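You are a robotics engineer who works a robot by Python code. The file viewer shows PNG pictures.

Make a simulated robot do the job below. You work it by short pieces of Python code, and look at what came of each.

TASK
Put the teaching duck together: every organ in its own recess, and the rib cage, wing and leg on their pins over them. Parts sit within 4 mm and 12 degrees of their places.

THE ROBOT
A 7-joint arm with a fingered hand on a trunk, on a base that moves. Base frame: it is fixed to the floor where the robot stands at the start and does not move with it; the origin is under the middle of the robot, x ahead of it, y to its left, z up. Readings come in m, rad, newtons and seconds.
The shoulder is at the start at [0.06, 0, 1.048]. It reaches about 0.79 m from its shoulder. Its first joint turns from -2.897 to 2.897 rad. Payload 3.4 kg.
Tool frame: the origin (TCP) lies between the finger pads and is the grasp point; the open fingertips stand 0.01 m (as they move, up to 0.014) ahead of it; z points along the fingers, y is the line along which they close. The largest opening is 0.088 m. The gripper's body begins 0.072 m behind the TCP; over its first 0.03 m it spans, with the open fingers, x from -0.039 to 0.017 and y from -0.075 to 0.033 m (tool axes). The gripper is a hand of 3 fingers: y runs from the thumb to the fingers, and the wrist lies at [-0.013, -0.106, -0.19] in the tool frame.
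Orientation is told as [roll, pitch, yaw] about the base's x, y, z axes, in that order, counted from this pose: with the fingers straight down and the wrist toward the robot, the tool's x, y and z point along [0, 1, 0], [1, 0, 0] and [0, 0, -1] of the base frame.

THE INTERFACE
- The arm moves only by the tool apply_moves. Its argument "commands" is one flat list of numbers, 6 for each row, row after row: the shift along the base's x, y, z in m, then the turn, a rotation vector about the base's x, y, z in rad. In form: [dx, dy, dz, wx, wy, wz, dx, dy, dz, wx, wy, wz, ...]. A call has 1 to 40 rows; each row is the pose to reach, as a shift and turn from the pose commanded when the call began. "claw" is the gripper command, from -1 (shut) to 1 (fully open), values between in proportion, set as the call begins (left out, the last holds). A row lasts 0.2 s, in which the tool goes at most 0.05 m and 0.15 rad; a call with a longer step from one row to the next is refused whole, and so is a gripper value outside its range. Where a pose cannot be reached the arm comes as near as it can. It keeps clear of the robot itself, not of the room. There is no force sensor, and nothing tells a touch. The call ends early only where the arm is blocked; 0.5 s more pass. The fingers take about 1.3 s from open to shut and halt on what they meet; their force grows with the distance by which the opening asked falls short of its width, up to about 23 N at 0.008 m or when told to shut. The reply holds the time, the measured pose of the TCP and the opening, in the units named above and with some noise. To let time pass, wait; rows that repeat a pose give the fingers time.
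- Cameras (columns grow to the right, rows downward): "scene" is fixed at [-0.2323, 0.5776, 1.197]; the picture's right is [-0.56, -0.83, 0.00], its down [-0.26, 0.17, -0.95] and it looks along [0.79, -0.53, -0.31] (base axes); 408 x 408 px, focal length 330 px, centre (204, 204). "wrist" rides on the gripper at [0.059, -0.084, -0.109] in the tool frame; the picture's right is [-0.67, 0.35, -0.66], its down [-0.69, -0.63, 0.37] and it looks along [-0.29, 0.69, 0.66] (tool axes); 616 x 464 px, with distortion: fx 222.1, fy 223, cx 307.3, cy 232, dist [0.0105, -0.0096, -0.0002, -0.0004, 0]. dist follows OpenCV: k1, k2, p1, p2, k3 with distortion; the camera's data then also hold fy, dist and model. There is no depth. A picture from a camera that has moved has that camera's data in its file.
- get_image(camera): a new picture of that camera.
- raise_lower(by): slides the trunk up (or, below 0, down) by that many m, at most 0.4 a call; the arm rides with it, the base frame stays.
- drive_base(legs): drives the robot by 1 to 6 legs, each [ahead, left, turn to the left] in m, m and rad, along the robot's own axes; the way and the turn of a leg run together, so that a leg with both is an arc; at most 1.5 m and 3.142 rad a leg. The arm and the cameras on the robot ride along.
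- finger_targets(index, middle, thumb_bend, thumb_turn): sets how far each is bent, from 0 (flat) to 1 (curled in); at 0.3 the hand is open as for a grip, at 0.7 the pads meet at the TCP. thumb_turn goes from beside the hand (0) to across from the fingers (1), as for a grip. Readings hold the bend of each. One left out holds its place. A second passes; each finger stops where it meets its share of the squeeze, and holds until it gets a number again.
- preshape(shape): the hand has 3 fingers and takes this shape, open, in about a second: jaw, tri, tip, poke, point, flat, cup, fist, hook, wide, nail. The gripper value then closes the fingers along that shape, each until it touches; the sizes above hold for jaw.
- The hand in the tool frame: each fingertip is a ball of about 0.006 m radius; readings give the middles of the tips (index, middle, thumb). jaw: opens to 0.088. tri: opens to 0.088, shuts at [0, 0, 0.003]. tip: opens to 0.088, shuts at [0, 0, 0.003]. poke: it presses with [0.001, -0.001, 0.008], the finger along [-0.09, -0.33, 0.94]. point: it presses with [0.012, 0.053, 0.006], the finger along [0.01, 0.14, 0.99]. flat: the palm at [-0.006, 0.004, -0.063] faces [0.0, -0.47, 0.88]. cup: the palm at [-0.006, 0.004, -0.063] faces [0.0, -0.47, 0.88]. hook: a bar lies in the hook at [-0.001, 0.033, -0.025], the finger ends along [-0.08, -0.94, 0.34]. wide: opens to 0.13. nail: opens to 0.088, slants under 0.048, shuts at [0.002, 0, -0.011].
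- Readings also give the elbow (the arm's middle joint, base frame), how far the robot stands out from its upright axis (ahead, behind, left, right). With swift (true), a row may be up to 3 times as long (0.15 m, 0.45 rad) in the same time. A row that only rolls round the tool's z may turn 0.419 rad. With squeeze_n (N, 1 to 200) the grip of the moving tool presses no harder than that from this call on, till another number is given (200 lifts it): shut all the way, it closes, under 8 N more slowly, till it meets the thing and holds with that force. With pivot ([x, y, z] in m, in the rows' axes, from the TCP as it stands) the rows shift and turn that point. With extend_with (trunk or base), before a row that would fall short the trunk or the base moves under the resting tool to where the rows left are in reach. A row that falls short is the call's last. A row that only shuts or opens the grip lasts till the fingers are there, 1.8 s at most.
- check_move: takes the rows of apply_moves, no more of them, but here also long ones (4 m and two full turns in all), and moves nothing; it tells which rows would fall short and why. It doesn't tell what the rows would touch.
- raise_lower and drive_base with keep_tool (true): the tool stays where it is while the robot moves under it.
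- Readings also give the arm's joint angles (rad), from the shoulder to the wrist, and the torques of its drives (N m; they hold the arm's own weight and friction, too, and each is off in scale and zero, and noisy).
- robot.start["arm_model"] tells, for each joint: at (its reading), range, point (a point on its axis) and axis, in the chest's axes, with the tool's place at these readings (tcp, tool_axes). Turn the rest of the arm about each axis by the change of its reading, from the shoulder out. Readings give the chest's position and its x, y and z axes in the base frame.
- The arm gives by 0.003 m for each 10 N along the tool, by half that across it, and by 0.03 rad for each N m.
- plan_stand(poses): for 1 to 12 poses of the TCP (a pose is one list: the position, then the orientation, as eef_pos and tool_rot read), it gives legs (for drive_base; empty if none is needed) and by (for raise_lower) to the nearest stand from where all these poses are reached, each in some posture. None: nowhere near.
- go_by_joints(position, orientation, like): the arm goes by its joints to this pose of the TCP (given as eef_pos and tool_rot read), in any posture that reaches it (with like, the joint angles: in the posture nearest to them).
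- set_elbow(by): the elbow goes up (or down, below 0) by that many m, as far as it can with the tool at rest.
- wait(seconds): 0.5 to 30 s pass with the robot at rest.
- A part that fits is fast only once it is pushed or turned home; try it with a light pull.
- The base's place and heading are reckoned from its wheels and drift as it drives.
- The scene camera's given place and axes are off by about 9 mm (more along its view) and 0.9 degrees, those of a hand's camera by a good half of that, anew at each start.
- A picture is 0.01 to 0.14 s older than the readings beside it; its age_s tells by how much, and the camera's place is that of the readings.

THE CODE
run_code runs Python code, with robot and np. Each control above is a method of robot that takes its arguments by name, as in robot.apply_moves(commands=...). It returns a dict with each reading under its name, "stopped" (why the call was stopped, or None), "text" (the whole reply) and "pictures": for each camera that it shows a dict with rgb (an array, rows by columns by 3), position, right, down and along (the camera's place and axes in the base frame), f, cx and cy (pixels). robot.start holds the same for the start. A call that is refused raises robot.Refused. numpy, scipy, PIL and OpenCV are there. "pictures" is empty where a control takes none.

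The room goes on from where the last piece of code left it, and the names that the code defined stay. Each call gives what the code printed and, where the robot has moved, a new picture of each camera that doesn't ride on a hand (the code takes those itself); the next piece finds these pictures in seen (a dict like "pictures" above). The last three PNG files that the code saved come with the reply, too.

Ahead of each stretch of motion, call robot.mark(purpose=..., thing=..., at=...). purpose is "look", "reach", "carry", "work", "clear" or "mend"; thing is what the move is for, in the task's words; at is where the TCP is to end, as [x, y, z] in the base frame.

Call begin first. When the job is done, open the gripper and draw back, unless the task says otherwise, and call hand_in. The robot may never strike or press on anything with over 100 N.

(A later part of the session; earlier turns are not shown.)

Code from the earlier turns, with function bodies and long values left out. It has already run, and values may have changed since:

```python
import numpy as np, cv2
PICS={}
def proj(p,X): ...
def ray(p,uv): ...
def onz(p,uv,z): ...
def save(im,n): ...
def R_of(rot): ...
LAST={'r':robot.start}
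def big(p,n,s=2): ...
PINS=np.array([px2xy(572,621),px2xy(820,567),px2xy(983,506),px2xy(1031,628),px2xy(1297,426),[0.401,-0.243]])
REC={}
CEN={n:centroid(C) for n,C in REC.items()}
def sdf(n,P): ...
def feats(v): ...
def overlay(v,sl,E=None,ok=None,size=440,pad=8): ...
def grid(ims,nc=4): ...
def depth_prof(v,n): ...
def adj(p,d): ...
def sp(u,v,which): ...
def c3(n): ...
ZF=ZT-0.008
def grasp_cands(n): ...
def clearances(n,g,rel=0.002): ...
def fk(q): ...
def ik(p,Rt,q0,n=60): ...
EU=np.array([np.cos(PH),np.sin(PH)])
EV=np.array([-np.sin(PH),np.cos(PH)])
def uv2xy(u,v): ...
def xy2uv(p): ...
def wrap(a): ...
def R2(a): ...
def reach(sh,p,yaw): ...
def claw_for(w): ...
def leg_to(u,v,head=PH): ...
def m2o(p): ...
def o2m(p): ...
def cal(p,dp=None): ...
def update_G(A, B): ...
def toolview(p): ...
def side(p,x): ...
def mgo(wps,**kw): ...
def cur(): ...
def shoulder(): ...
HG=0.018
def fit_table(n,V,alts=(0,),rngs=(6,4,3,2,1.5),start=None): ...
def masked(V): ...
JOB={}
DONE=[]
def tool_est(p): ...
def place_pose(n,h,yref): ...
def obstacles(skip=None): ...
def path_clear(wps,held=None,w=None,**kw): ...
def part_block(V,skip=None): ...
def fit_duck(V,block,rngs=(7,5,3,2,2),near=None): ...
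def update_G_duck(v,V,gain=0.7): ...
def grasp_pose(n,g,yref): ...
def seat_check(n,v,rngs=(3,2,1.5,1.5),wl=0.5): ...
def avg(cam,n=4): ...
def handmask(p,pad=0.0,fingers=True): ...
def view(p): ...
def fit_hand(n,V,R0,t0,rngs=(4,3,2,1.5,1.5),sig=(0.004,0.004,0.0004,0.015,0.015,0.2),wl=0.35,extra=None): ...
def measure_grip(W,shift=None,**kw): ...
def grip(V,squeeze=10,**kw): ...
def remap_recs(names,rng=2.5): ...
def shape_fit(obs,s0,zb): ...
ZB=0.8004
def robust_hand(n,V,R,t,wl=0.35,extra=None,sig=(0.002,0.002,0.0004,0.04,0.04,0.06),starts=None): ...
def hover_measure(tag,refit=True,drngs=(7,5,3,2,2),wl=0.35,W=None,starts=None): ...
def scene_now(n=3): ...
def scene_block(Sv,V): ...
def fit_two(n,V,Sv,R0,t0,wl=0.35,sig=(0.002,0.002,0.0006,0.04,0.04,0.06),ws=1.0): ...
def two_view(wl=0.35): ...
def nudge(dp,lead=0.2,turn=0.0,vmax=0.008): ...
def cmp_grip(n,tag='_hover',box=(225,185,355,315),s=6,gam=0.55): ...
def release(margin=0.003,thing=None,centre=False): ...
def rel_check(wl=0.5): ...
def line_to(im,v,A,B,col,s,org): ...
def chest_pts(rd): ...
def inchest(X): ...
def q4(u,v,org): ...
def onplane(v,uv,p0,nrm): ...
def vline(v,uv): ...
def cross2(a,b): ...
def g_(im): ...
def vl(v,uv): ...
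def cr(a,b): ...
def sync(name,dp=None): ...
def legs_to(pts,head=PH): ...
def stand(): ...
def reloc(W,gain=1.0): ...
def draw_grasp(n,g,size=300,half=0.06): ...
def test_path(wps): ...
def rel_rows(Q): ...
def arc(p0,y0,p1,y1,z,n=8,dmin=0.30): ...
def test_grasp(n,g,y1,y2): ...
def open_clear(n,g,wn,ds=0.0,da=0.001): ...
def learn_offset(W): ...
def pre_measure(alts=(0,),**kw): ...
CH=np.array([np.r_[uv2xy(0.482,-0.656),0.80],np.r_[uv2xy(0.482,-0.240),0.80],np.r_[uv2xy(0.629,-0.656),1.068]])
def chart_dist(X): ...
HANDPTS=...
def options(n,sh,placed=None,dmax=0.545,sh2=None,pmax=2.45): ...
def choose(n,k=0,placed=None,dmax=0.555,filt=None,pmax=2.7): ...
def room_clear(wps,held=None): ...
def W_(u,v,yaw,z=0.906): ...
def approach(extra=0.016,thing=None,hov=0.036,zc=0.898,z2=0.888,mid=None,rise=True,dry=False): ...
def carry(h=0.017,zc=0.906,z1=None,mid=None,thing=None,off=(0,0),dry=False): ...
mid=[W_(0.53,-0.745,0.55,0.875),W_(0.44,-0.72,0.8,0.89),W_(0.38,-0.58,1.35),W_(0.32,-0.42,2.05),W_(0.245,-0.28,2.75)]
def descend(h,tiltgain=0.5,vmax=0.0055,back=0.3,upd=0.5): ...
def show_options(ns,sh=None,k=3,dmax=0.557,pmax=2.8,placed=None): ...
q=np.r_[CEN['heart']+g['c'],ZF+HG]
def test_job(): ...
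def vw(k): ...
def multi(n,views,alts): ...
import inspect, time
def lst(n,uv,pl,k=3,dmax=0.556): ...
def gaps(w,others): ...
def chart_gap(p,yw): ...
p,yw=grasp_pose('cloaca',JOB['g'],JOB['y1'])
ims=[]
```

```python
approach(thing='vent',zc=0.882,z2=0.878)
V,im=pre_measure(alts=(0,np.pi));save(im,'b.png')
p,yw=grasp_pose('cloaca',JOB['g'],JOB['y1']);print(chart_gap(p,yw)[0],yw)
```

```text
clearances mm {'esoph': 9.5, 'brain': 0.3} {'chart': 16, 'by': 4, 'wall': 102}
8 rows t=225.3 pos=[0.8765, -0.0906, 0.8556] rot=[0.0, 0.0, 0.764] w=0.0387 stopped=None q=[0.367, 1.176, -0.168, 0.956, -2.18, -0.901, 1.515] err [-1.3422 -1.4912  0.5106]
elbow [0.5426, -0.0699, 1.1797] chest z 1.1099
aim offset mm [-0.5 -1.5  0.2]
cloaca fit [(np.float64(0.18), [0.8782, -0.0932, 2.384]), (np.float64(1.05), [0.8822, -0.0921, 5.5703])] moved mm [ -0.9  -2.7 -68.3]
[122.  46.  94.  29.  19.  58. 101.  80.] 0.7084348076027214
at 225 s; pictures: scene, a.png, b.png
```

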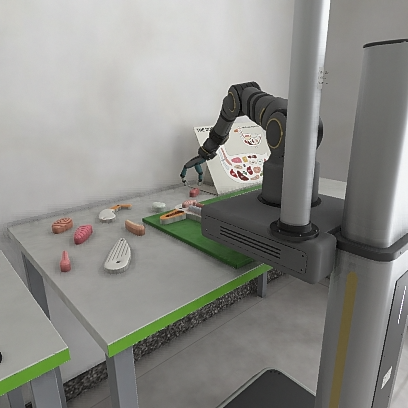

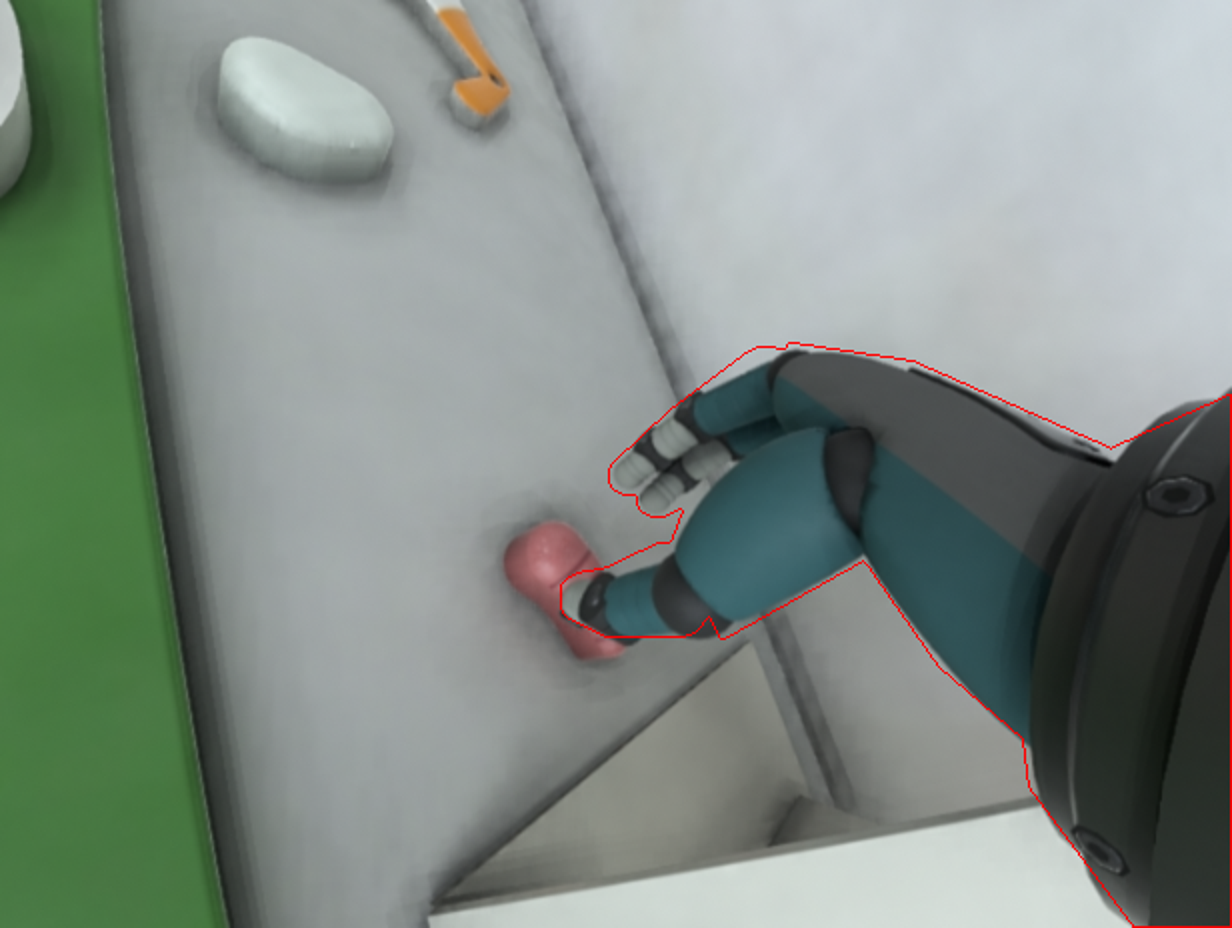

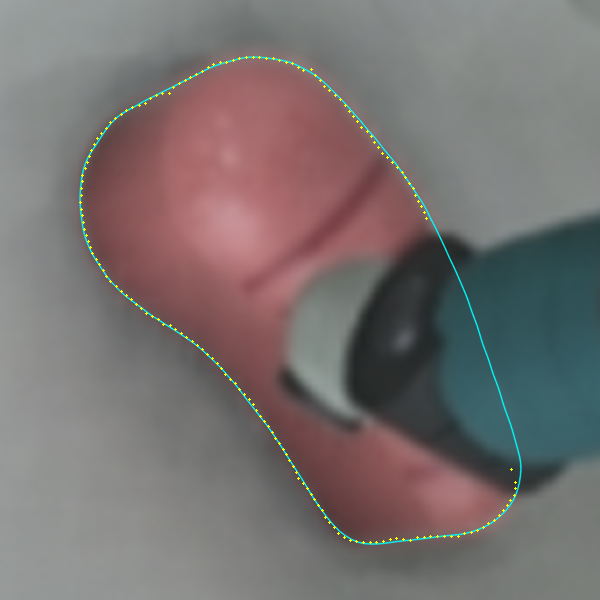

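```python
c0=onz(V,np.array([[215.,457.]]),ZB+0.003);print('chart corner',xy2uv(c0[0]))
# edge line: intersect rays with plane v=corner v
for px in ([300,440],[400,421],[515,401]):
    d=ray(V,np.array([px],float))[0];o=V['position'];EV=np.array([-EU[1],EU[0]]);v0=xy2uv(c0[0])[1]
    t=(v0-xy2uv(o)[1])/(d[:2]@EV);X=o+t*d;print(np.round(xy2uv(X),4),round(X[2],4),'model u',round(0.482+(X[2]-0.8)/0.268*0.147,4))
def W_(u,v,yaw,z): return (np.r_[uv2xy(u,v),z],[0,0,yaw])
q=np.r_[CEN['cloaca']+JOB['g']['c'],ZF+HG]
mid=[W_(0.45,-0.17,0.2,0.90),W_(0.30,-0.30,-0.9,0.906)]
wps=[(p,[0,0,yw]),(p+[0,0,0.05],[0,0,yw])]+mid+[(q+[0,0,0.065],[0,0,JOB['y2']]),(q,[0,0,JOB['y2']])]
print(test_path(wps));print(room_clear(wps))
print(LAST['r']['text'])
print([(j['range']) for j in robot.start['arm_model']['joints']] if 'joints' in robot.start['arm_model'] else robot.start['arm_model'])
```

```text
Traceback (most recent call last):
  File "code118", line 1, in <module>
    c0=onz(V,np.array([[215.,457.]]),ZB+0.003);print('chart corner',xy2uv(c0[0]))
                                                                    ~~~~~^^^^^^^
  File "code22", line 4, in xy2uv
    def xy2uv(p): return np.array([(p[:2]-O)@EU,(p[:2]-O)@EV])
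                                    ~^^^^
IndexError: invalid index to scalar variable.
at 225 s; pictures: none, as the robot has not moved
```

```python
c0=np.ravel(onz(V,np.array([[215.,457.]]),ZB+0.003));print('chart corner',xy2uv(c0))
for px in ([300,440],[400,421],[515,401]):
    d=np.ravel(ray(V,np.array([px],float)));o=V['position'];v0=xy2uv(c0)[1]
    t=(v0-xy2uv(o)[1])/(d[:2]@EV);X=o+t*d;print(np.round(xy2uv(X),4),round(X[2],4),'model u',round(0.482+(X[2]-0.8)/0.268*0.147,4))
q=np.r_[CEN['cloaca']+JOB['g']['c'],ZF+HG]
mid=[W_(0.45,-0.17,0.2,0.90),W_(0.30,-0.30,-0.9,0.906)]
wps=[(p,[0,0,yw]),(p+[0,0,0.05],[0,0,yw])]+mid+[(q+[0,0,0.065],[0,0,JOB['y2']]),(q,[0,0,JOB['y2']])]
print(test_path(wps));print(room_clear(wps))
print(LAST['r']['text'])
print(str(robot.start['arm_model'])[:1500])
```

```text
chart corner [ 0.4834 -0.2413]
[ 0.5105 -0.2413] 0.847 model u 0.5078
[ 0.5363 -0.2413] 0.8906 model u 0.5317
[ 0.5588 -0.2413] 0.9322 model u 0.5545
every row is in reach
fingertips at the last pose, as now bent (base frame): [[0.574, -0.403, 0.84], [0.559, -0.402, 0.84], [0.575, -0.35, 0.84]]
{'chart': 26, 'by': 4, 'wall': 101}
time: 225.3
eef_pos: [0.8765, -0.0906, 0.8556]
tool_rot: [0.0, 0.0, 0.764]
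width: 0.0387
shape: jaw
bend: [0.51, 0.51, 0.53, 1.0]
fingertips: [[0.0048, 0.0258, 0.0045], [-0.0099, 0.0273, 0.0038], [0.0002, -0.0265, 0.0028]]
joint angles: [0.367, 1.176, -0.168, 0.956, -2.18, -0.901, 1.515]
joint torques: [0.37, -14.37, -0.31, -4.92, 0.45, 0.02, -0.06]
elbow: [0.5426, -0.0699, 1.1797]
joints allow a turn about the tool's z of: [1.222, -0.175]
trunk travel left (down, up): [-0.583, 0.007]
robot x, y, heading: [0.246, -0.0123, 0.132]
stands out: [0.674, 0.279, 0.277, 0.29]
chest position: [0.2421, -0.0111, 1.1099]
chest axes: [[0.9917, 0.1286, -0.0001], [-0.1286, 0.9917, -0.0001], [0.0001, 0.0001, 1.0]]
{'at': [0.08622, -0.28013, -0.95435, 1.77779, 0.34837, 1.21161, -1.1315], 'range': [[-2.86234, 2.86234], [-1.46608, 2.05949], [-2.56563, 2.56563], [0.03491, 2.56563], [-2.86234, 2.86234], [-2.00713, 2.00713], [-3.00197, 3.00197]], 'point': [[0.0608, -0.0001, -0.1532], [0.0609, -0.0002, 0.0003], [0.0394, 0.0017, 0.0754], [0.0059, -0.0235, 0.256], [0.0528, -0.113, 0.2852], [0.1646, -0.2919, 0.2764], [0.2067, -0.2919, 0.2205]], 'axis': [[-0.0008, 0.0001, -1.0], [0.0861, 0.9963, 0.0001], [-0.2747, 0.0237, 0.9613], [0.8312, 0.5085, 0.225], [0.5296, -0.8472, -0.0417], [0.7234, 0.4254, 0.5438], [0.6008, 0.0001, -0.7994]], 'slides': [False, False, False, False, False, False, False], 'tcp': [0.2703, -0.2792, 0.0865], 'tool_axes': [[-0.0001, 1.0, 0.0], [1.0, 0.0001, -0.0012], [-0.0012, 0.0, -1.0]]}
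at 225 s; pictures: scene
```

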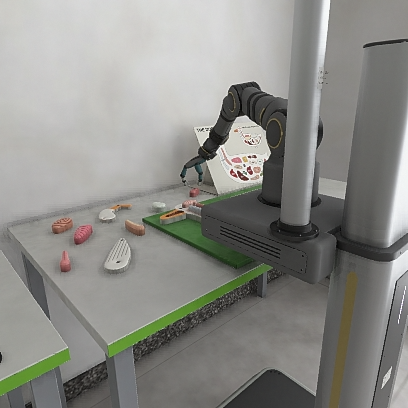

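```python
V,im=grip(V,squeeze=10);save(im,'b.png')
mid=[W_(0.45,-0.17,0.2,0.895),W_(0.30,-0.32,-0.9,0.906)]
carry(thing='vent',dry=True,mid=mid,z1=0.868,zc=0.90)
```

```text
3 rows t=226.4 pos=[0.8773, -0.0921, 0.8196] rot=[0.002, 0.0, 0.7] w=0.0387 stopped=None q=[0.368, 1.244, -0.159, 0.955, -2.131, -0.817, 1.501] err [-0.4633 -1.0957  0.5509]
t=227.9 pos=[0.8773, -0.0921, 0.8197] rot=[0.002, 0.0, 0.7] w=0.0172 stopped=None q=[0.368, 1.244, -0.159, 0.955, -2.131, -0.817, 1.501] [[0.0051, 0.0154, 0.0038], [-0.008, 0.0147, 0.0029], [-0.0001, -0.0182, 0.0022]] expected w 0.0247
in hand: d mm [-0.06 -0.98  0.01] deg [-0.27 -0.03 -0.58] grow px 0.14 med 0.12 162 of 246
part origin in tool mm [-12.2  -4.1  18. ]
clearances mm {} {'chart': 25, 'by': 4, 'wall': 101}
at 228 s; pictures: scene, b.png
```

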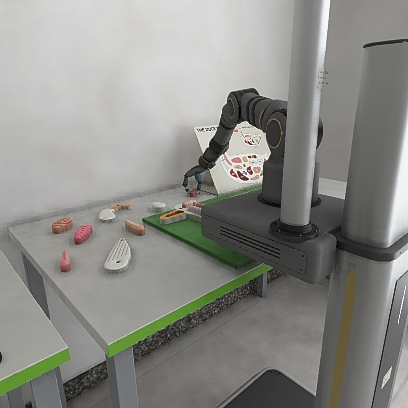

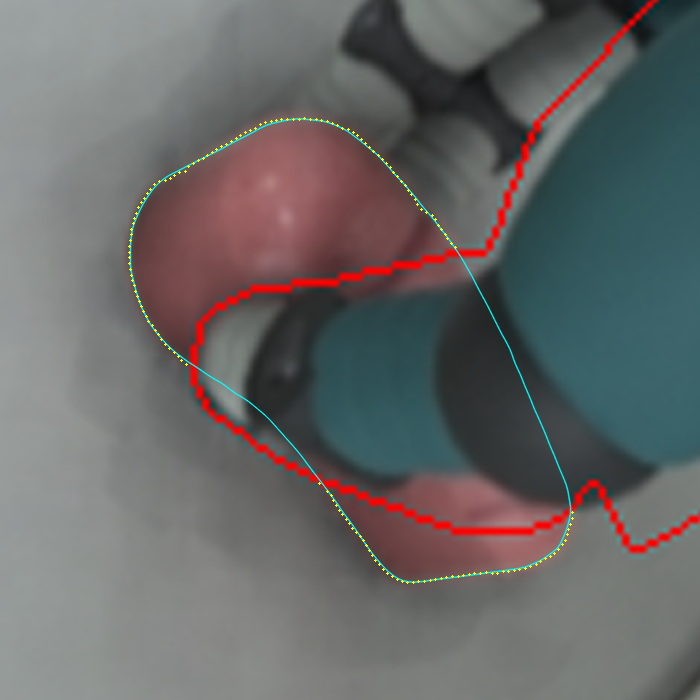

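```python
mid=[W_(0.45,-0.17,0.2,0.900),W_(0.30,-0.33,-0.9,0.912)]
carry(thing='vent',mid=mid,z1=0.870,zc=0.896,h=0.016)
v=hover_measure('_hover');big(PICS['cloaca_hover'],'a.png')
```

```text
clearances mm {} {'chart': 25, 'by': 4, 'wall': 101}
22 rows t=232.7 pos=[0.5705, -0.3796, 0.8603] rot=[0.0, -0.002, -1.676] w=0.0172 stopped=None q=[0.382, 0.766, -0.607, 1.927, -0.641, 0.232, 1.635] err [-2.2268 -1.6379  0.7431]
[[0.0053, 0.0141, 0.0043], [-0.008, 0.0147, 0.0029], [-0.0001, -0.0182, 0.0022]] elbow [0.4914, -0.0755, 1.2799]
score 0.63 in-hand change mm [0.8 0.3 0.1] deg [ 1.9 -1.3  0.5] | px 0.31 med 0.22 162 of 246
duck fit: d mm [-0.37 -1.33 -0.11] mrad [-0.1  0.1  0.9] bias 0.02 med 0.06 mm 148 sd [0.22 0.12 0.26 1.46 1.46 2.3 ]
part - recess mm [-0.17 -2.34] turn deg 0.48 tilt [-0.9 -2. ] underside over rim mm 9.2..10.3 worst gap mm -0.97
at 233 s; pictures: scene, b.png, a.png
```

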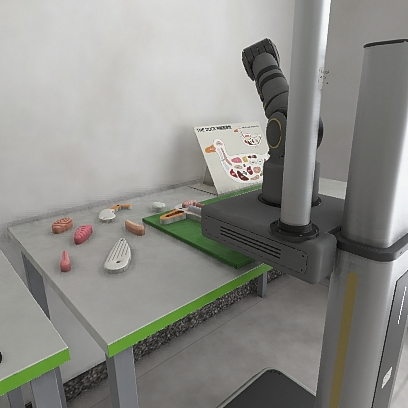

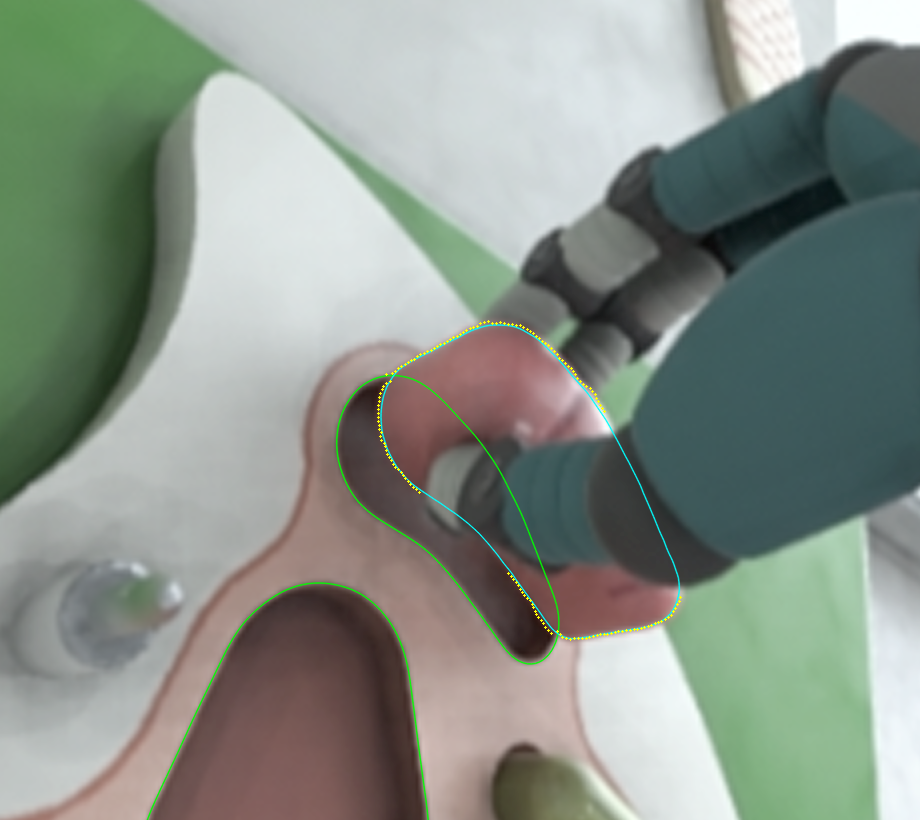

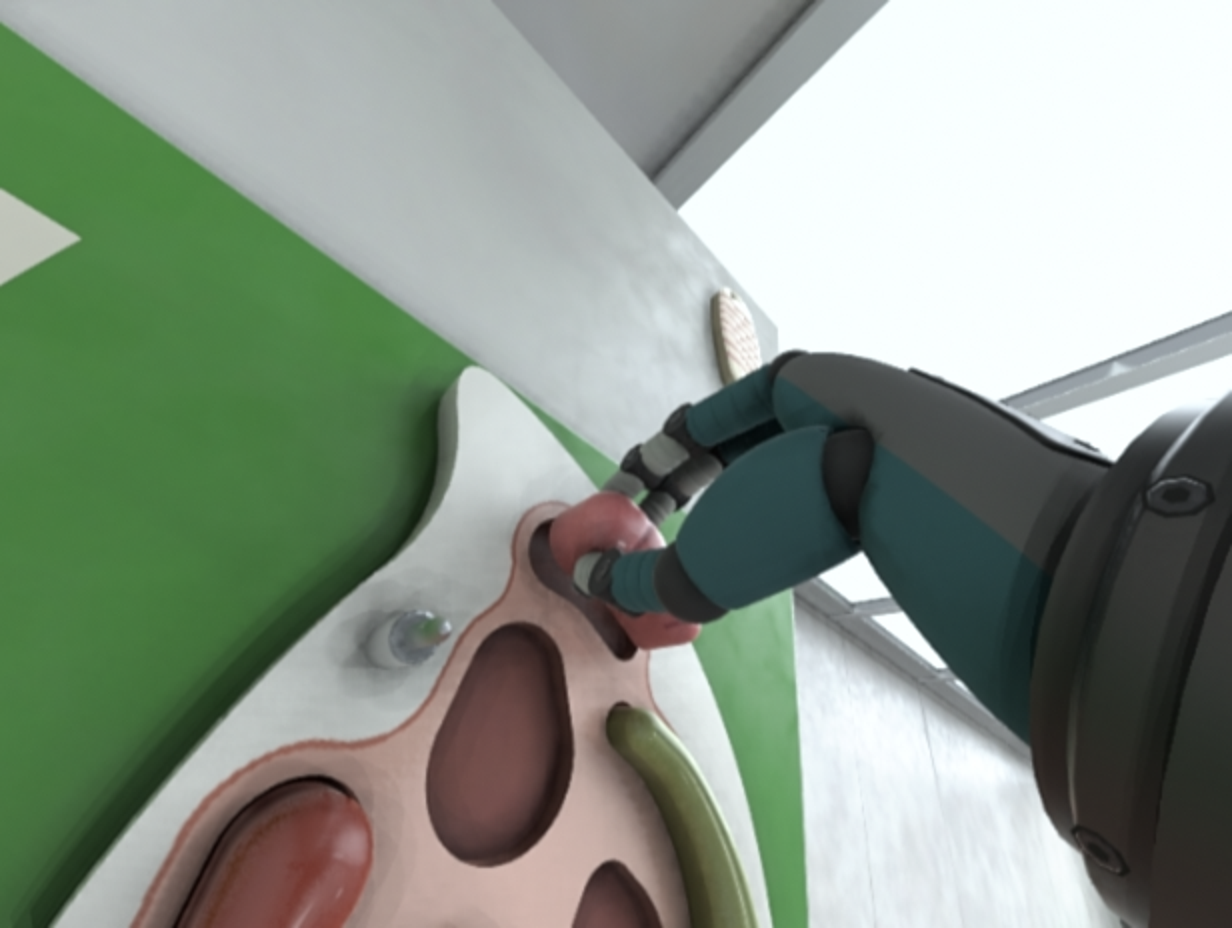

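```python
descend(0.0098,back=0.2)
v=hover_measure('_low',drngs=(4,3,2,2),starts=[(0,0),(0.001,0),(0,0.02),(0,-0.02)])
```

```text
G [0.0068 0.003  0.0007] -0.0133
shift mm [ 0.08  2.15 -7.68] turn deg [-0.99  0.47 -0.48] dev [-0.9 -2.   0. ]
3 rows t=233.8 pos=[0.571, -0.3766, 0.8522] rot=[-0.01, -0.018, -1.683] w=0.0172 stopped=None q=[0.335, 0.813, -0.641, 1.927, -0.635, 0.218, 1.679] err [-1.8385 -0.7882  0.3211]
[[0.0053, 0.0141, 0.0043], [-0.008, 0.0147, 0.0029], [-0.0001, -0.0182, 0.0022]]
score 0.61 in-hand change mm [ 0.5  0.4 -0.3] deg [ 1.7 -2.3 -0.6] | px 0.26 med 0.21 163 of 246
duck fit: d mm [ 1.16 -0.75  0.16] mrad [0.  0.1 0.6] bias 0.04 med 0.06 mm 109 sd [0.31 0.12 0.35 1.46 1.46 2.7 ]
part - recess mm [0.22 0.6 ] turn deg -0.51 tilt [-2.7 -2.8] underside over rim mm -0.9..1.6 worst gap mm 0.43
at 234 s; pictures: scene, b.png
```

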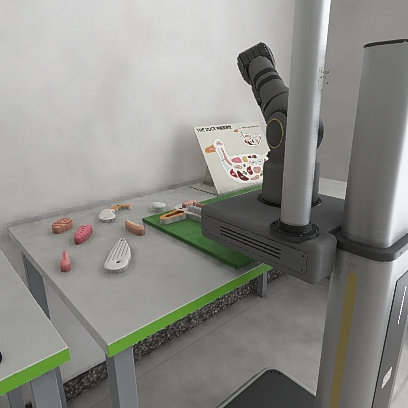

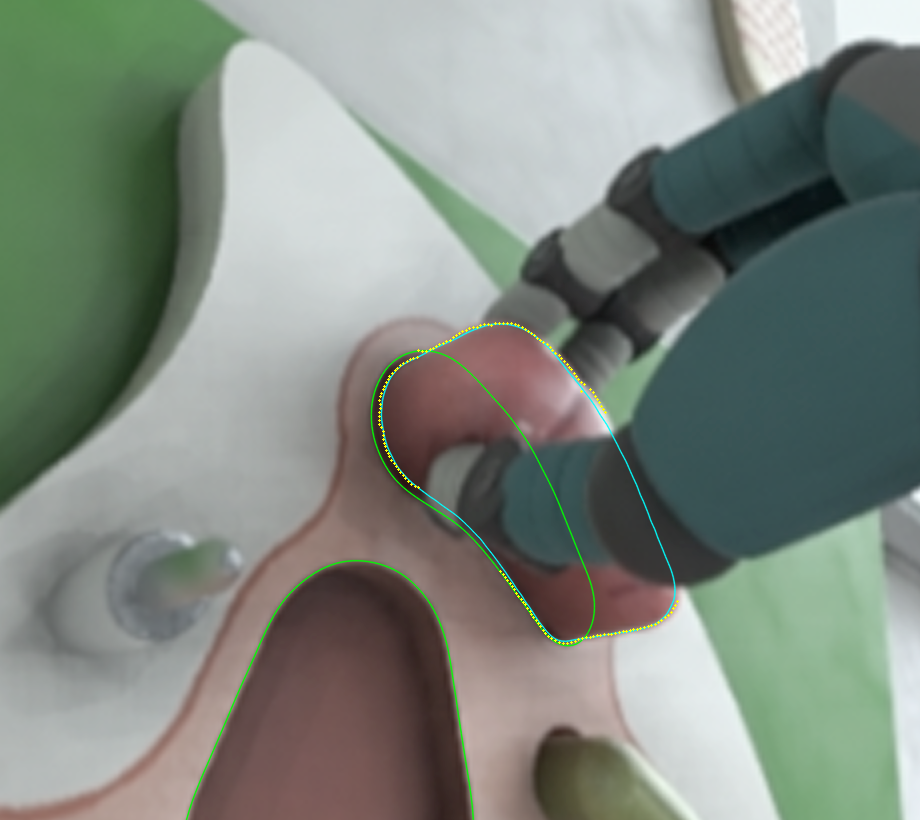

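```python
descend(0.0002,tiltgain=0.4,back=0.0,upd=0.3)
v=hover_measure('_seat',refit=False,drngs=(4,3,2,2))
```

```text
G [0.0065 0.0034 0.0007] -0.0135
shift mm [ 0.17 -0.14 -7.48] turn deg [-1.15  1.07  0.51] dev [-0.8 -1.4  0. ]
3 rows t=234.9 pos=[0.5718, -0.3788, 0.845] rot=[-0.021, -0.04, -1.673] w=0.0172 stopped=None q=[0.291, 0.866, -0.677, 1.923, -0.635, 0.195, 1.714] err [-1.2017 -2.8491  0.6028]
[[0.0053, 0.0141, 0.0043], [-0.008, 0.0147, 0.0029], [-0.0001, -0.0182, 0.0022]]
duck fit: d mm [ 0.09 -0.01  0.08] mrad [0.  0.1 1.2] bias 0.03 med 0.06 mm 106 sd [0.33 0.12 0.34 1.46 1.46 2.82]
part - recess mm [ 0.33 -0.42] turn deg -0.01 tilt [-1.8 -1.6] underside over rim mm -7.7..-6.0 worst gap mm 0.76
at 235 s; pictures: scene, b.png
```

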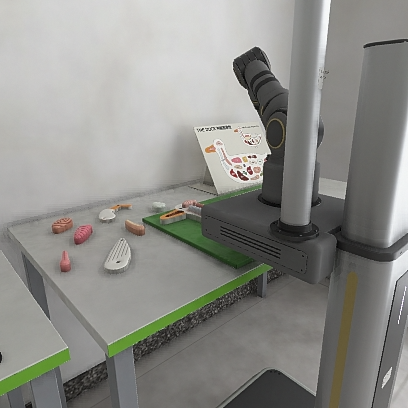

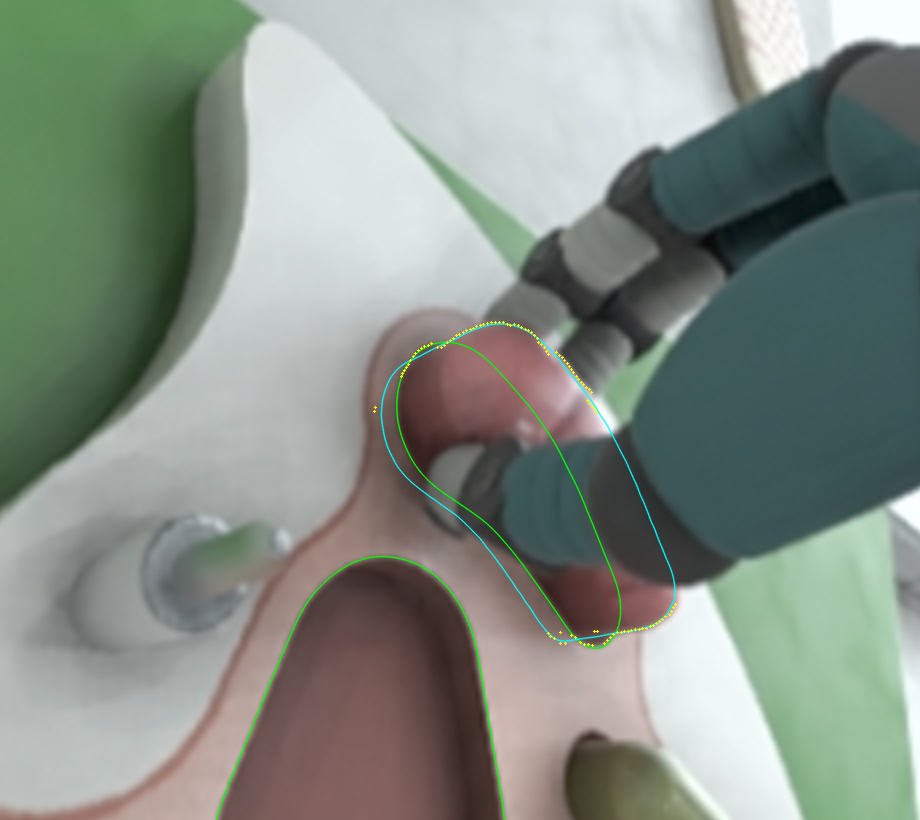

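```python
release(margin=0.0025,thing='vent')
save(rel_check(0.4),'c.png')
Vt=view(PICS['brain_pre']);res=fit_table('egg',Vt,alts=(0,np.pi));save(overlay(Vt,*res[2:],500),'b.png')
show_options(['egg'],k=5)
```

```text
t=236.2 pos=[0.5718, -0.3787, 0.8451] rot=[-0.021, -0.04, -1.673] w=0.0319 stopped=None q=[0.291, 0.864, -0.677, 1.923, -0.635, 0.197, 1.714]
[[0.0053, 0.0233, 0.003], [-0.0086, 0.0215, 0.0026], [0.0018, -0.0237, 0.0021]]
duck fit: d mm [ 0.14 -0.03  0.12] mrad [0.  0.1 0.8] bias 0.02 med 0.06 mm 104 sd [0.33 0.13 0.35 1.46 1.46 2.84]
cloaca seat: mm [ 0.3 -0.2 -0.7] deg [0.7 0.2 0.1] 60
egg fit [(np.float64(0.25), [0.7966, 0.1063, 1.5091]), (np.float64(1.21), [0.7987, 0.1107, 4.6656])] moved mm [-2.4 -2.3 -2.6]
egg cost 2.4 al 0.21 w 0.043 yaws 1.72 0.21 wrist 0.524 0.378 clear 0.0053
egg cost 3.5 al 3.21 w 0.043 yaws -1.56 -3.07 wrist 0.529 0.470 clear 0.0047
egg cost 4.2 al 5.38 w 0.055 yaws 0.60 -0.91 wrist 0.424 0.305 clear 0.0036
egg cost 4.4 al 3.70 w 0.043 yaws -1.07 -2.58 wrist 0.477 0.425 clear 0.0035
egg cost 7.5 al 4.82 w 0.056 yaws 0.04 -1.47 wrist 0.408 0.324 clear 0.0024
at 236 s; pictures: scene, c.png, b.png, a.png
```

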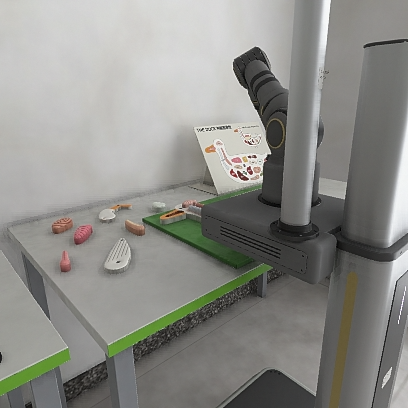

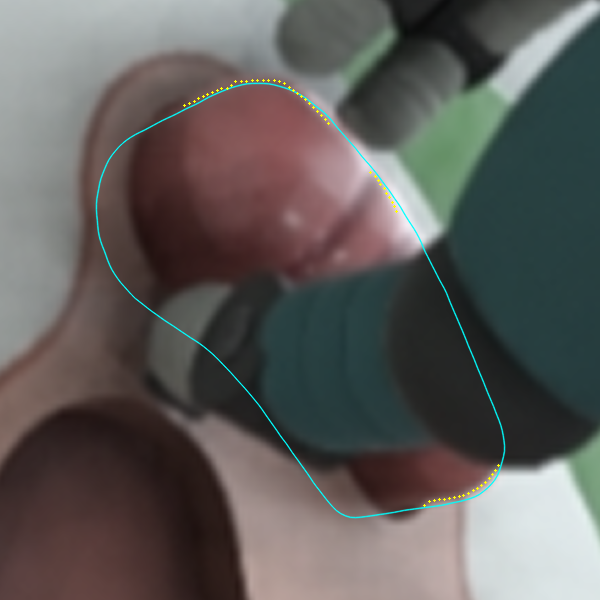

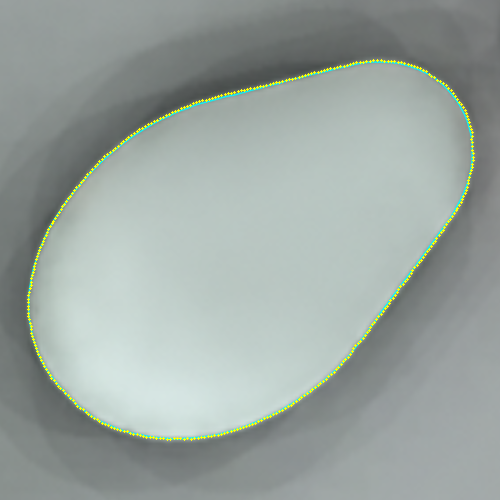

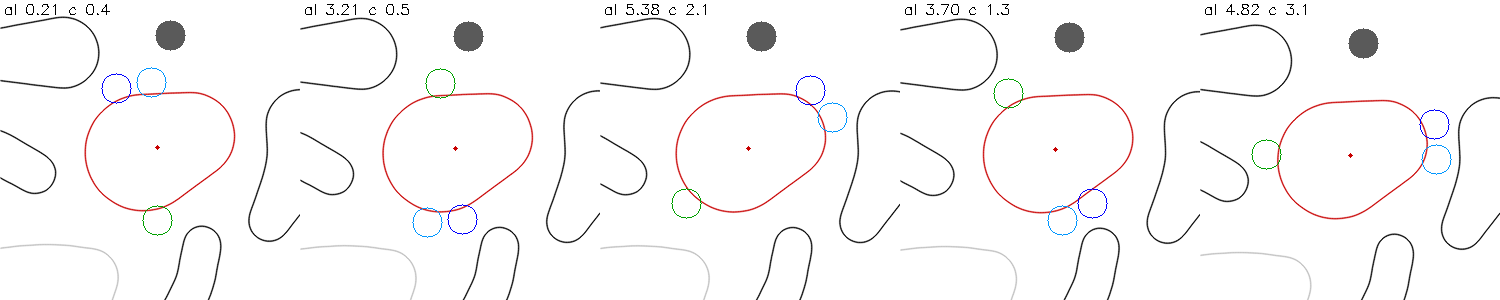

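```python
fs=[k for k,f in globals().items() if inspect.isfunction(f) and f.__module__ in ('__main__',None) or (inspect.isfunction(f) and getattr(f,'__code__',None) and f.__code__.co_filename.startswith('code'))]
print(fs)
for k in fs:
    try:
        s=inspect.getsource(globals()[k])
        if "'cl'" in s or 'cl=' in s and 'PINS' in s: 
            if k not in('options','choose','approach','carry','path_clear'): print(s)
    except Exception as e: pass
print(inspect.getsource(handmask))
for o in options('egg',shoulder(),DONE,0.555,pmax=2.8)[:14]:
    g=o[1];print('cost %.1f al %.2f s %.3f w %.3f gc %.1f yaws %.2f %.2f'%(o[0],g['al'],g['s'],g['w'],g['cost'],*o[2:4]),{m:round(float(d)*1000,1) for m,d in g['cl'].items()})
```

```text
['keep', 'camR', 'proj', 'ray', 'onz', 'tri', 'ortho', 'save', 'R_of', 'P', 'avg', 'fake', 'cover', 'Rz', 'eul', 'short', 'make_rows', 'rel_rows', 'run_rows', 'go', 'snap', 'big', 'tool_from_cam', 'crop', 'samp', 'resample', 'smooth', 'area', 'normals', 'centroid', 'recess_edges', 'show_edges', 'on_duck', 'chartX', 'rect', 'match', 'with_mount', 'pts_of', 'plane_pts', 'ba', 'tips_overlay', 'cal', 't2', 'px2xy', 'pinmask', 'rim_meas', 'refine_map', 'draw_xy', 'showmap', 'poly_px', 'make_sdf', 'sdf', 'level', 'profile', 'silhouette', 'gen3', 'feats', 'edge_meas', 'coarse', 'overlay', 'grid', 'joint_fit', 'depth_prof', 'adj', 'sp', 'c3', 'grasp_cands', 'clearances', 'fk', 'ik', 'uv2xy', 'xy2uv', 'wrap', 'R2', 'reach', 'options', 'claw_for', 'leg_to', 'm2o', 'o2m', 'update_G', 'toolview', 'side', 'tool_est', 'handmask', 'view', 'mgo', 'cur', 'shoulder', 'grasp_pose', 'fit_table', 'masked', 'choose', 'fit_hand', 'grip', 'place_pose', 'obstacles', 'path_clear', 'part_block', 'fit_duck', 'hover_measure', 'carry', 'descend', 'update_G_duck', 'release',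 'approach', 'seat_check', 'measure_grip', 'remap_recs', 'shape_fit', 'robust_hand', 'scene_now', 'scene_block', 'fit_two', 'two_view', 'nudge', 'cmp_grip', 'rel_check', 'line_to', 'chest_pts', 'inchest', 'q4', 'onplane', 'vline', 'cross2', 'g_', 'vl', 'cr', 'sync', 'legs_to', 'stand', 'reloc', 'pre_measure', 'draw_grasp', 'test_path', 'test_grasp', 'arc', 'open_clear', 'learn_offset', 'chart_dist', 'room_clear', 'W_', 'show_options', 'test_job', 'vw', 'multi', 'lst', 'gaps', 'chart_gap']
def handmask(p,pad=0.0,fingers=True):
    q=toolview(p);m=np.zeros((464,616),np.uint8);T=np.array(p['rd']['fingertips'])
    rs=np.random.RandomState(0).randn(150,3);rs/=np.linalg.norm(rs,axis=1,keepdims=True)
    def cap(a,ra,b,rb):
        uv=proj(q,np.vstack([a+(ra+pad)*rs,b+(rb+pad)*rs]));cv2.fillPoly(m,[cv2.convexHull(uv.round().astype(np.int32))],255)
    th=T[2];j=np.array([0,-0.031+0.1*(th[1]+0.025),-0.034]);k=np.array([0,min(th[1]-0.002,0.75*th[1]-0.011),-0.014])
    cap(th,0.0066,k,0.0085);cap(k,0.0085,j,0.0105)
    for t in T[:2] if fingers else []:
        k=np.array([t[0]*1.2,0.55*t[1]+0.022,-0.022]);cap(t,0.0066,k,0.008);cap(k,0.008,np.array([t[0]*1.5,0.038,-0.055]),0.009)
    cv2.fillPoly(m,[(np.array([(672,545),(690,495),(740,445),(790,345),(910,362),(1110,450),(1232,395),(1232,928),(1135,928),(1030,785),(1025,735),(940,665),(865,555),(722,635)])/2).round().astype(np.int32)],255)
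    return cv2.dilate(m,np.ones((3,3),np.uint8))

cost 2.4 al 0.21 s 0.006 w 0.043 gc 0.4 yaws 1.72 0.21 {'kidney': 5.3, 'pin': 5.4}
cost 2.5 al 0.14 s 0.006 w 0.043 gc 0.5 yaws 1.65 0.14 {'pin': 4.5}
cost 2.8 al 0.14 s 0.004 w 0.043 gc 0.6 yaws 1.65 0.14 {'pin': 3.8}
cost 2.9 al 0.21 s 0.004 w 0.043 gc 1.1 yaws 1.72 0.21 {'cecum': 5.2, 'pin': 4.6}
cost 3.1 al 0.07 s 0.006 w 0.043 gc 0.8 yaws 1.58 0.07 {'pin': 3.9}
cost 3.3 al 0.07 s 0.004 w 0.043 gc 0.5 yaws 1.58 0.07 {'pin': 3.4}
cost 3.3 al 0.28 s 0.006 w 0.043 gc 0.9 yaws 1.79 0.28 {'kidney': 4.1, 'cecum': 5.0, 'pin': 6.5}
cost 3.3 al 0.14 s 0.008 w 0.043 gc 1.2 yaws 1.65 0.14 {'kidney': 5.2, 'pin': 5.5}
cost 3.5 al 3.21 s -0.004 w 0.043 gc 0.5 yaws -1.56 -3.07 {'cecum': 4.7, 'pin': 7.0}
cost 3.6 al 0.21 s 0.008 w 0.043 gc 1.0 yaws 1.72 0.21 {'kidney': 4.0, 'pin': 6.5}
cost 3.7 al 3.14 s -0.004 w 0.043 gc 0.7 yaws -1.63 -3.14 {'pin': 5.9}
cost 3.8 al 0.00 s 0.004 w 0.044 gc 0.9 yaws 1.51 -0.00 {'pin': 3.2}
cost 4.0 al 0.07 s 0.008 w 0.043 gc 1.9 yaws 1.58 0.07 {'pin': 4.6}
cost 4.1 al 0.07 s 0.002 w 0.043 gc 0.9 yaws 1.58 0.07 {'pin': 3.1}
at 236 s; pictures: none, as the robot has not moved
```

```python
def hand_balls(T,n=6):
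    """spheres (x,y,z,r) of the three fingers in the tool frame, from the tips' middles"""
    T=np.array(T);out=[]
    def cap(a,ra,b,rb):
        for f in np.linspace(0,1,n): out.append(np.r_[a+(b-a)*f,ra+(rb-ra)*f])
    th=T[2];j=np.array([0,-0.031+0.1*(th[1]+0.025),-0.034]);k=np.array([0,min(th[1]-0.002,0.75*th[1]-0.011),-0.014])
    cap(th,0.006,k,0.008);cap(k,0.008,j,0.010)
    for t in T[:2]:
        k=np.array([t[0]*1.2,0.55*t[1]+0.022,-0.022]);cap(t,0.006,k,0.0075);cap(k,0.0075,np.array([t[0]*1.5,0.038,-0.055]),0.009)
    return np.array(out)
def tips_for(w): return np.array([[0.005,w/2+0.006,0.003],[-0.009,w/2+0.006,0.003],[0,-w/2-0.006,0.003]])
def hand_gap(p,yw,w,skip=None):
    B=hand_balls(tips_for(w));X=B[:,:3]@R_of([0,0,yw]).T+p;o={}
    d=np.linalg.norm(X[:,None,:2]-PINS[None],axis=2)
    post=np.hypot(np.maximum(d-0.006,0),np.maximum(X[:,2:]-0.852,0));pin=np.hypot(np.maximum(d-0.004,0),np.maximum(X[:,2:]-0.872,0))
    o['pin']=(np.minimum(post,pin).min(1)-B[:,3]).min()
    for m in DONE:
        if m!=skip and m in REC: o[m]=(np.hypot(np.maximum(sdf(m,X[:,:2]-CEN[m])+0.0013,0),np.maximum(X[:,2]-0.849,0))-B[:,3]).min()
    return {m:round(float(d)*1000,1) for m,d in o.items() if d<0.01}
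choose('egg',filt=lambda o:abs(o[1]['al']-3.21)<0.1,pmax=2.8);test_job();g=JOB['g']
for w in (g['w'],g['w']+0.006): print(hand_gap(np.r_[CEN['egg']+g['c']+0.002*g['a'],ZF+HG],JOB['y2'],w))
print(open_clear('egg',g,g['w']+0.016))
approach(thing='egg',zc=0.900,z2=0.885)
V,im=pre_measure(alts=(0,np.pi));save(im,'b.png')
```

```text
egg al 3.21 s -0.004 |c| 0.004 w 0.043 cost 0.5 dif 0.0000 yaws -1.56 -3.07 wrist 0.53 0.47 clear 0.0047 [ 0.25 -0.26  0.02] {'cecum': 0.0047, 'pin': 0.007}
every row is in reach
{'pin': 7.0, 'cecum': 2.2}
{'pin': 5.5, 'cecum': 1.3}
[8.6 8.6 6.9]
clearances mm {'cloaca': 1.7} {'chart': 134, 'by': 0, 'wall': 114}
16 rows t=241.0 pos=[0.7995, 0.0965, 0.8547] rot=[0.002, -0.002, -1.578] w=0.0596 stopped=None q=[-0.417, 1.154, -0.272, 1.026, -0.354, 1.269, 2.133] err [-0.9528 -0.3158 -0.3938]
elbow [0.5234, 0.1175, 1.188] chest z 1.1107
aim offset mm [-1.1  0.2  0.2]
egg fit [(np.float64(0.21), [0.7976, 0.1074, 1.4956]), (np.float64(1.03), [0.8005, 0.1081, 5.0151])] moved mm [  1.    1.1 -13.5]
at 241 s; pictures: scene, a.png, b.png
```

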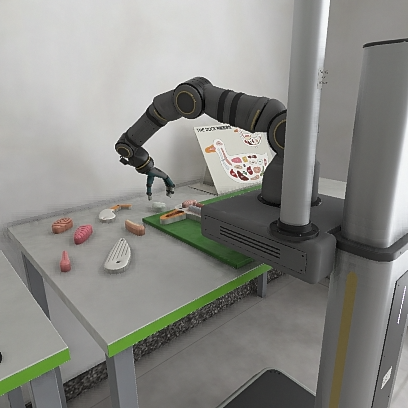

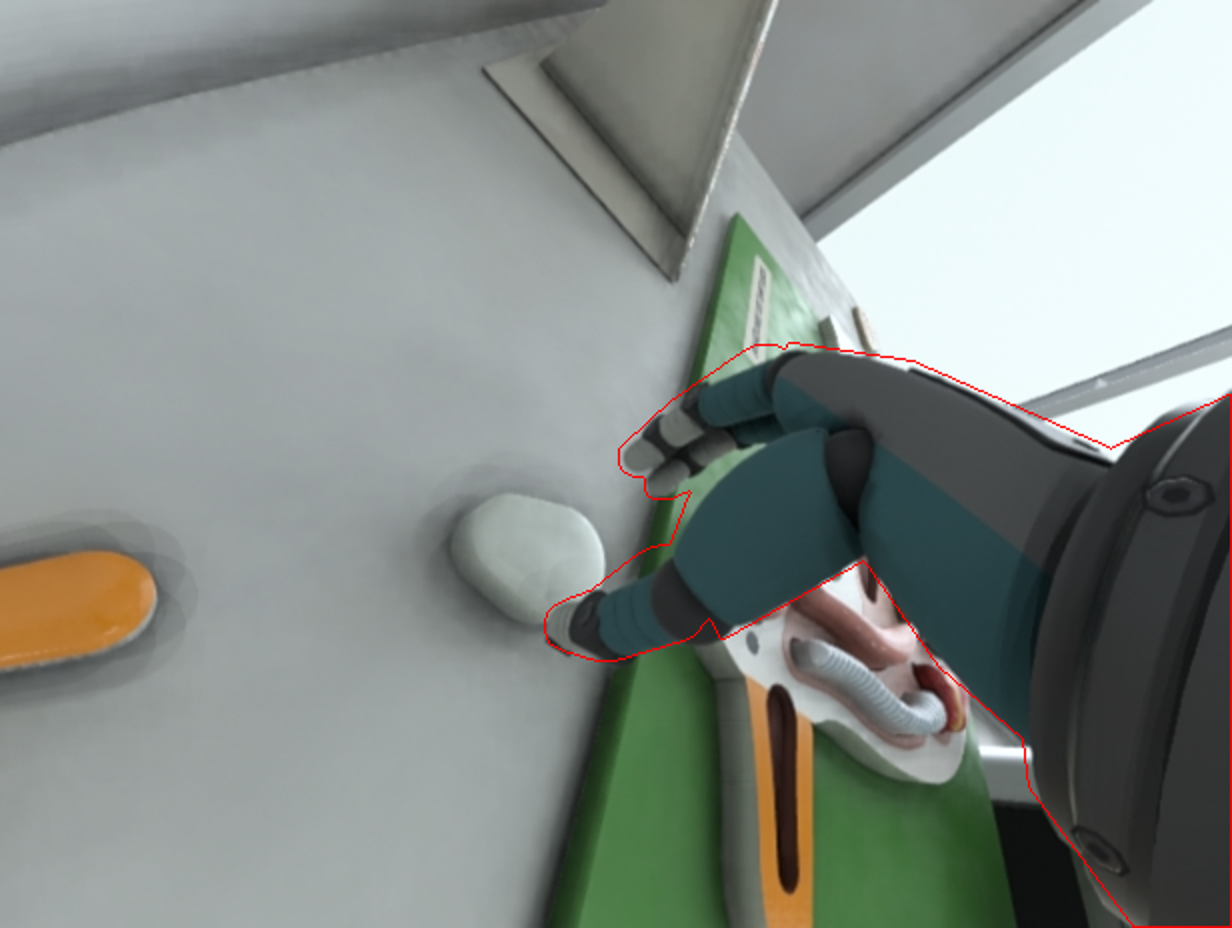

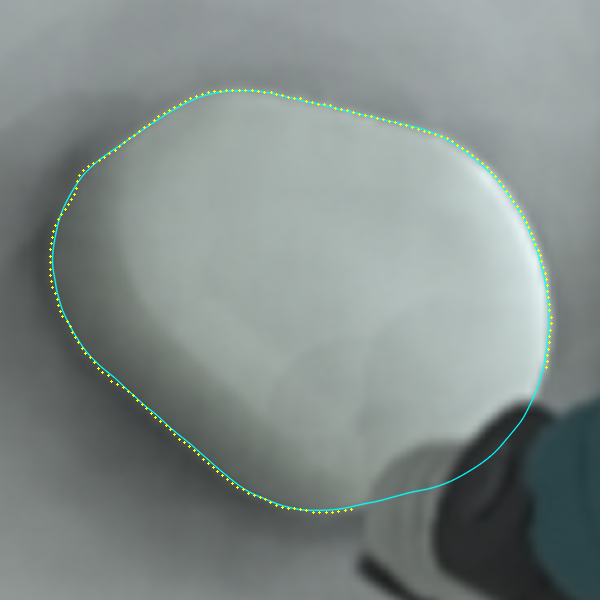

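```python
V,im=grip(V,squeeze=10,wl=0.7);save(im,'b.png')
carry(thing='egg',dry=True,off=(-0.001,0),z1=0.878,zc=0.906)
```

```text
3 rows t=242.0 pos=[0.801, 0.0979, 0.8187] rot=[0.001, -0.002, -1.585] w=0.0596 stopped=None q=[-0.407, 1.262, -0.269, 0.946, -0.344, 1.251, 2.161] err [-0.7646  0.0024 -0.3177]
t=243.6 pos=[0.801, 0.0978, 0.8189] rot=[0.001, -0.002, -1.585] w=0.0358 stopped=None q=[-0.407, 1.262, -0.269, 0.948, -0.344, 1.25, 2.161] [[0.0046, 0.022, 0.0035], [-0.0079, 0.0234, 0.003], [0.0004, -0.0272, 0.003]] expected w 0.0427
in hand: d mm [0.19 0.18 0.12] deg [ 0.07  0.18 -1.72] grow px 0.26 med 0.13 162 of 264
part origin in tool mm [ 3.8 -3.4 18.1]
clearances mm {'cecum': 4.9} {'chart': 125, 'by': 6, 'wall': 112}
at 244 s; pictures: scene, b.png
```

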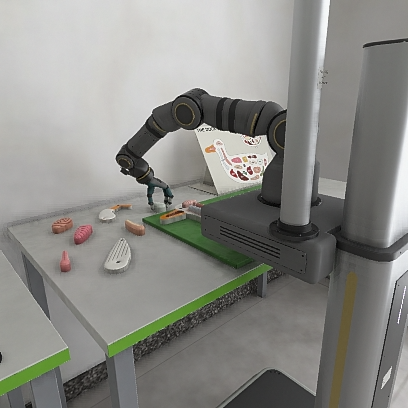

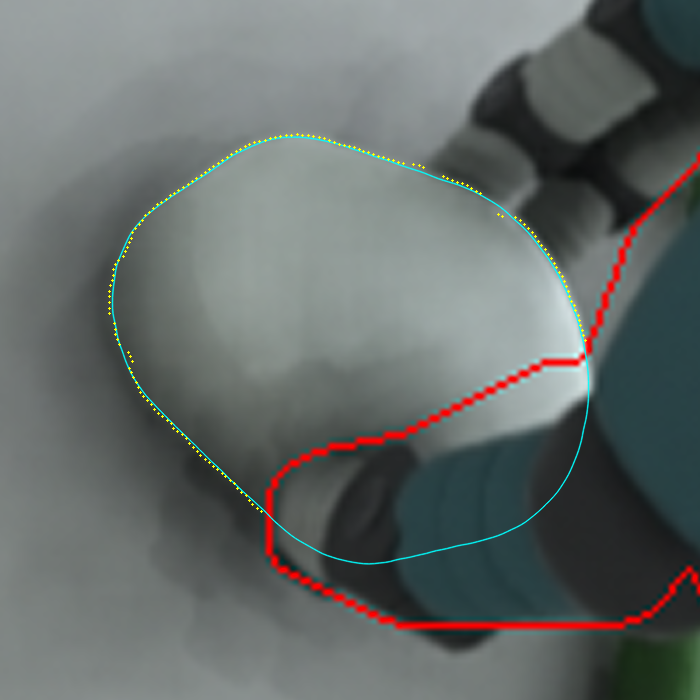

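```python
carry(thing='egg',off=(0,0.001),z1=0.880,zc=0.906,h=0.016)
v=hover_measure('_hover',wl=0.6);big(PICS['egg_hover'],'a.png')
```

```text
clearances mm {'cecum': 6.3} {'chart': 125, 'by': 6, 'wall': 112}
18 rows t=247.7 pos=[0.5619, -0.3144, 0.8599] rot=[-0.001, 0.0, -3.051] w=0.0347 stopped=None q=[0.368, 0.997, -0.604, 1.478, 0.047, 1.243, 2.304] err [-1.2001 -1.2112  0.2799]
[[0.0048, 0.0208, 0.0032], [-0.0102, 0.0216, 0.0042], [-0.0008, -0.0261, 0.0024]] elbow [0.5228, -0.0792, 1.2278]
score 0.70 in-hand change mm [1.1 0.6 0.3] deg [ 0.3 -0.6  1.5] | px 0.37 med 0.10 176 of 265
duck fit: d mm [-1.36  1.21  0.02] mrad [-0.1 -0.  -1.8] bias -0.04 med 0.04 mm 56 sd [0.38 0.32 0.51 1.39 1.5  2.33]
part - recess mm [0.31 1.94] turn deg 1.43 tilt [-0.6 -0.7] underside over rim mm 8.4..9.2 worst gap mm -0.60
at 248 s; pictures: scene, b.png, a.png
```

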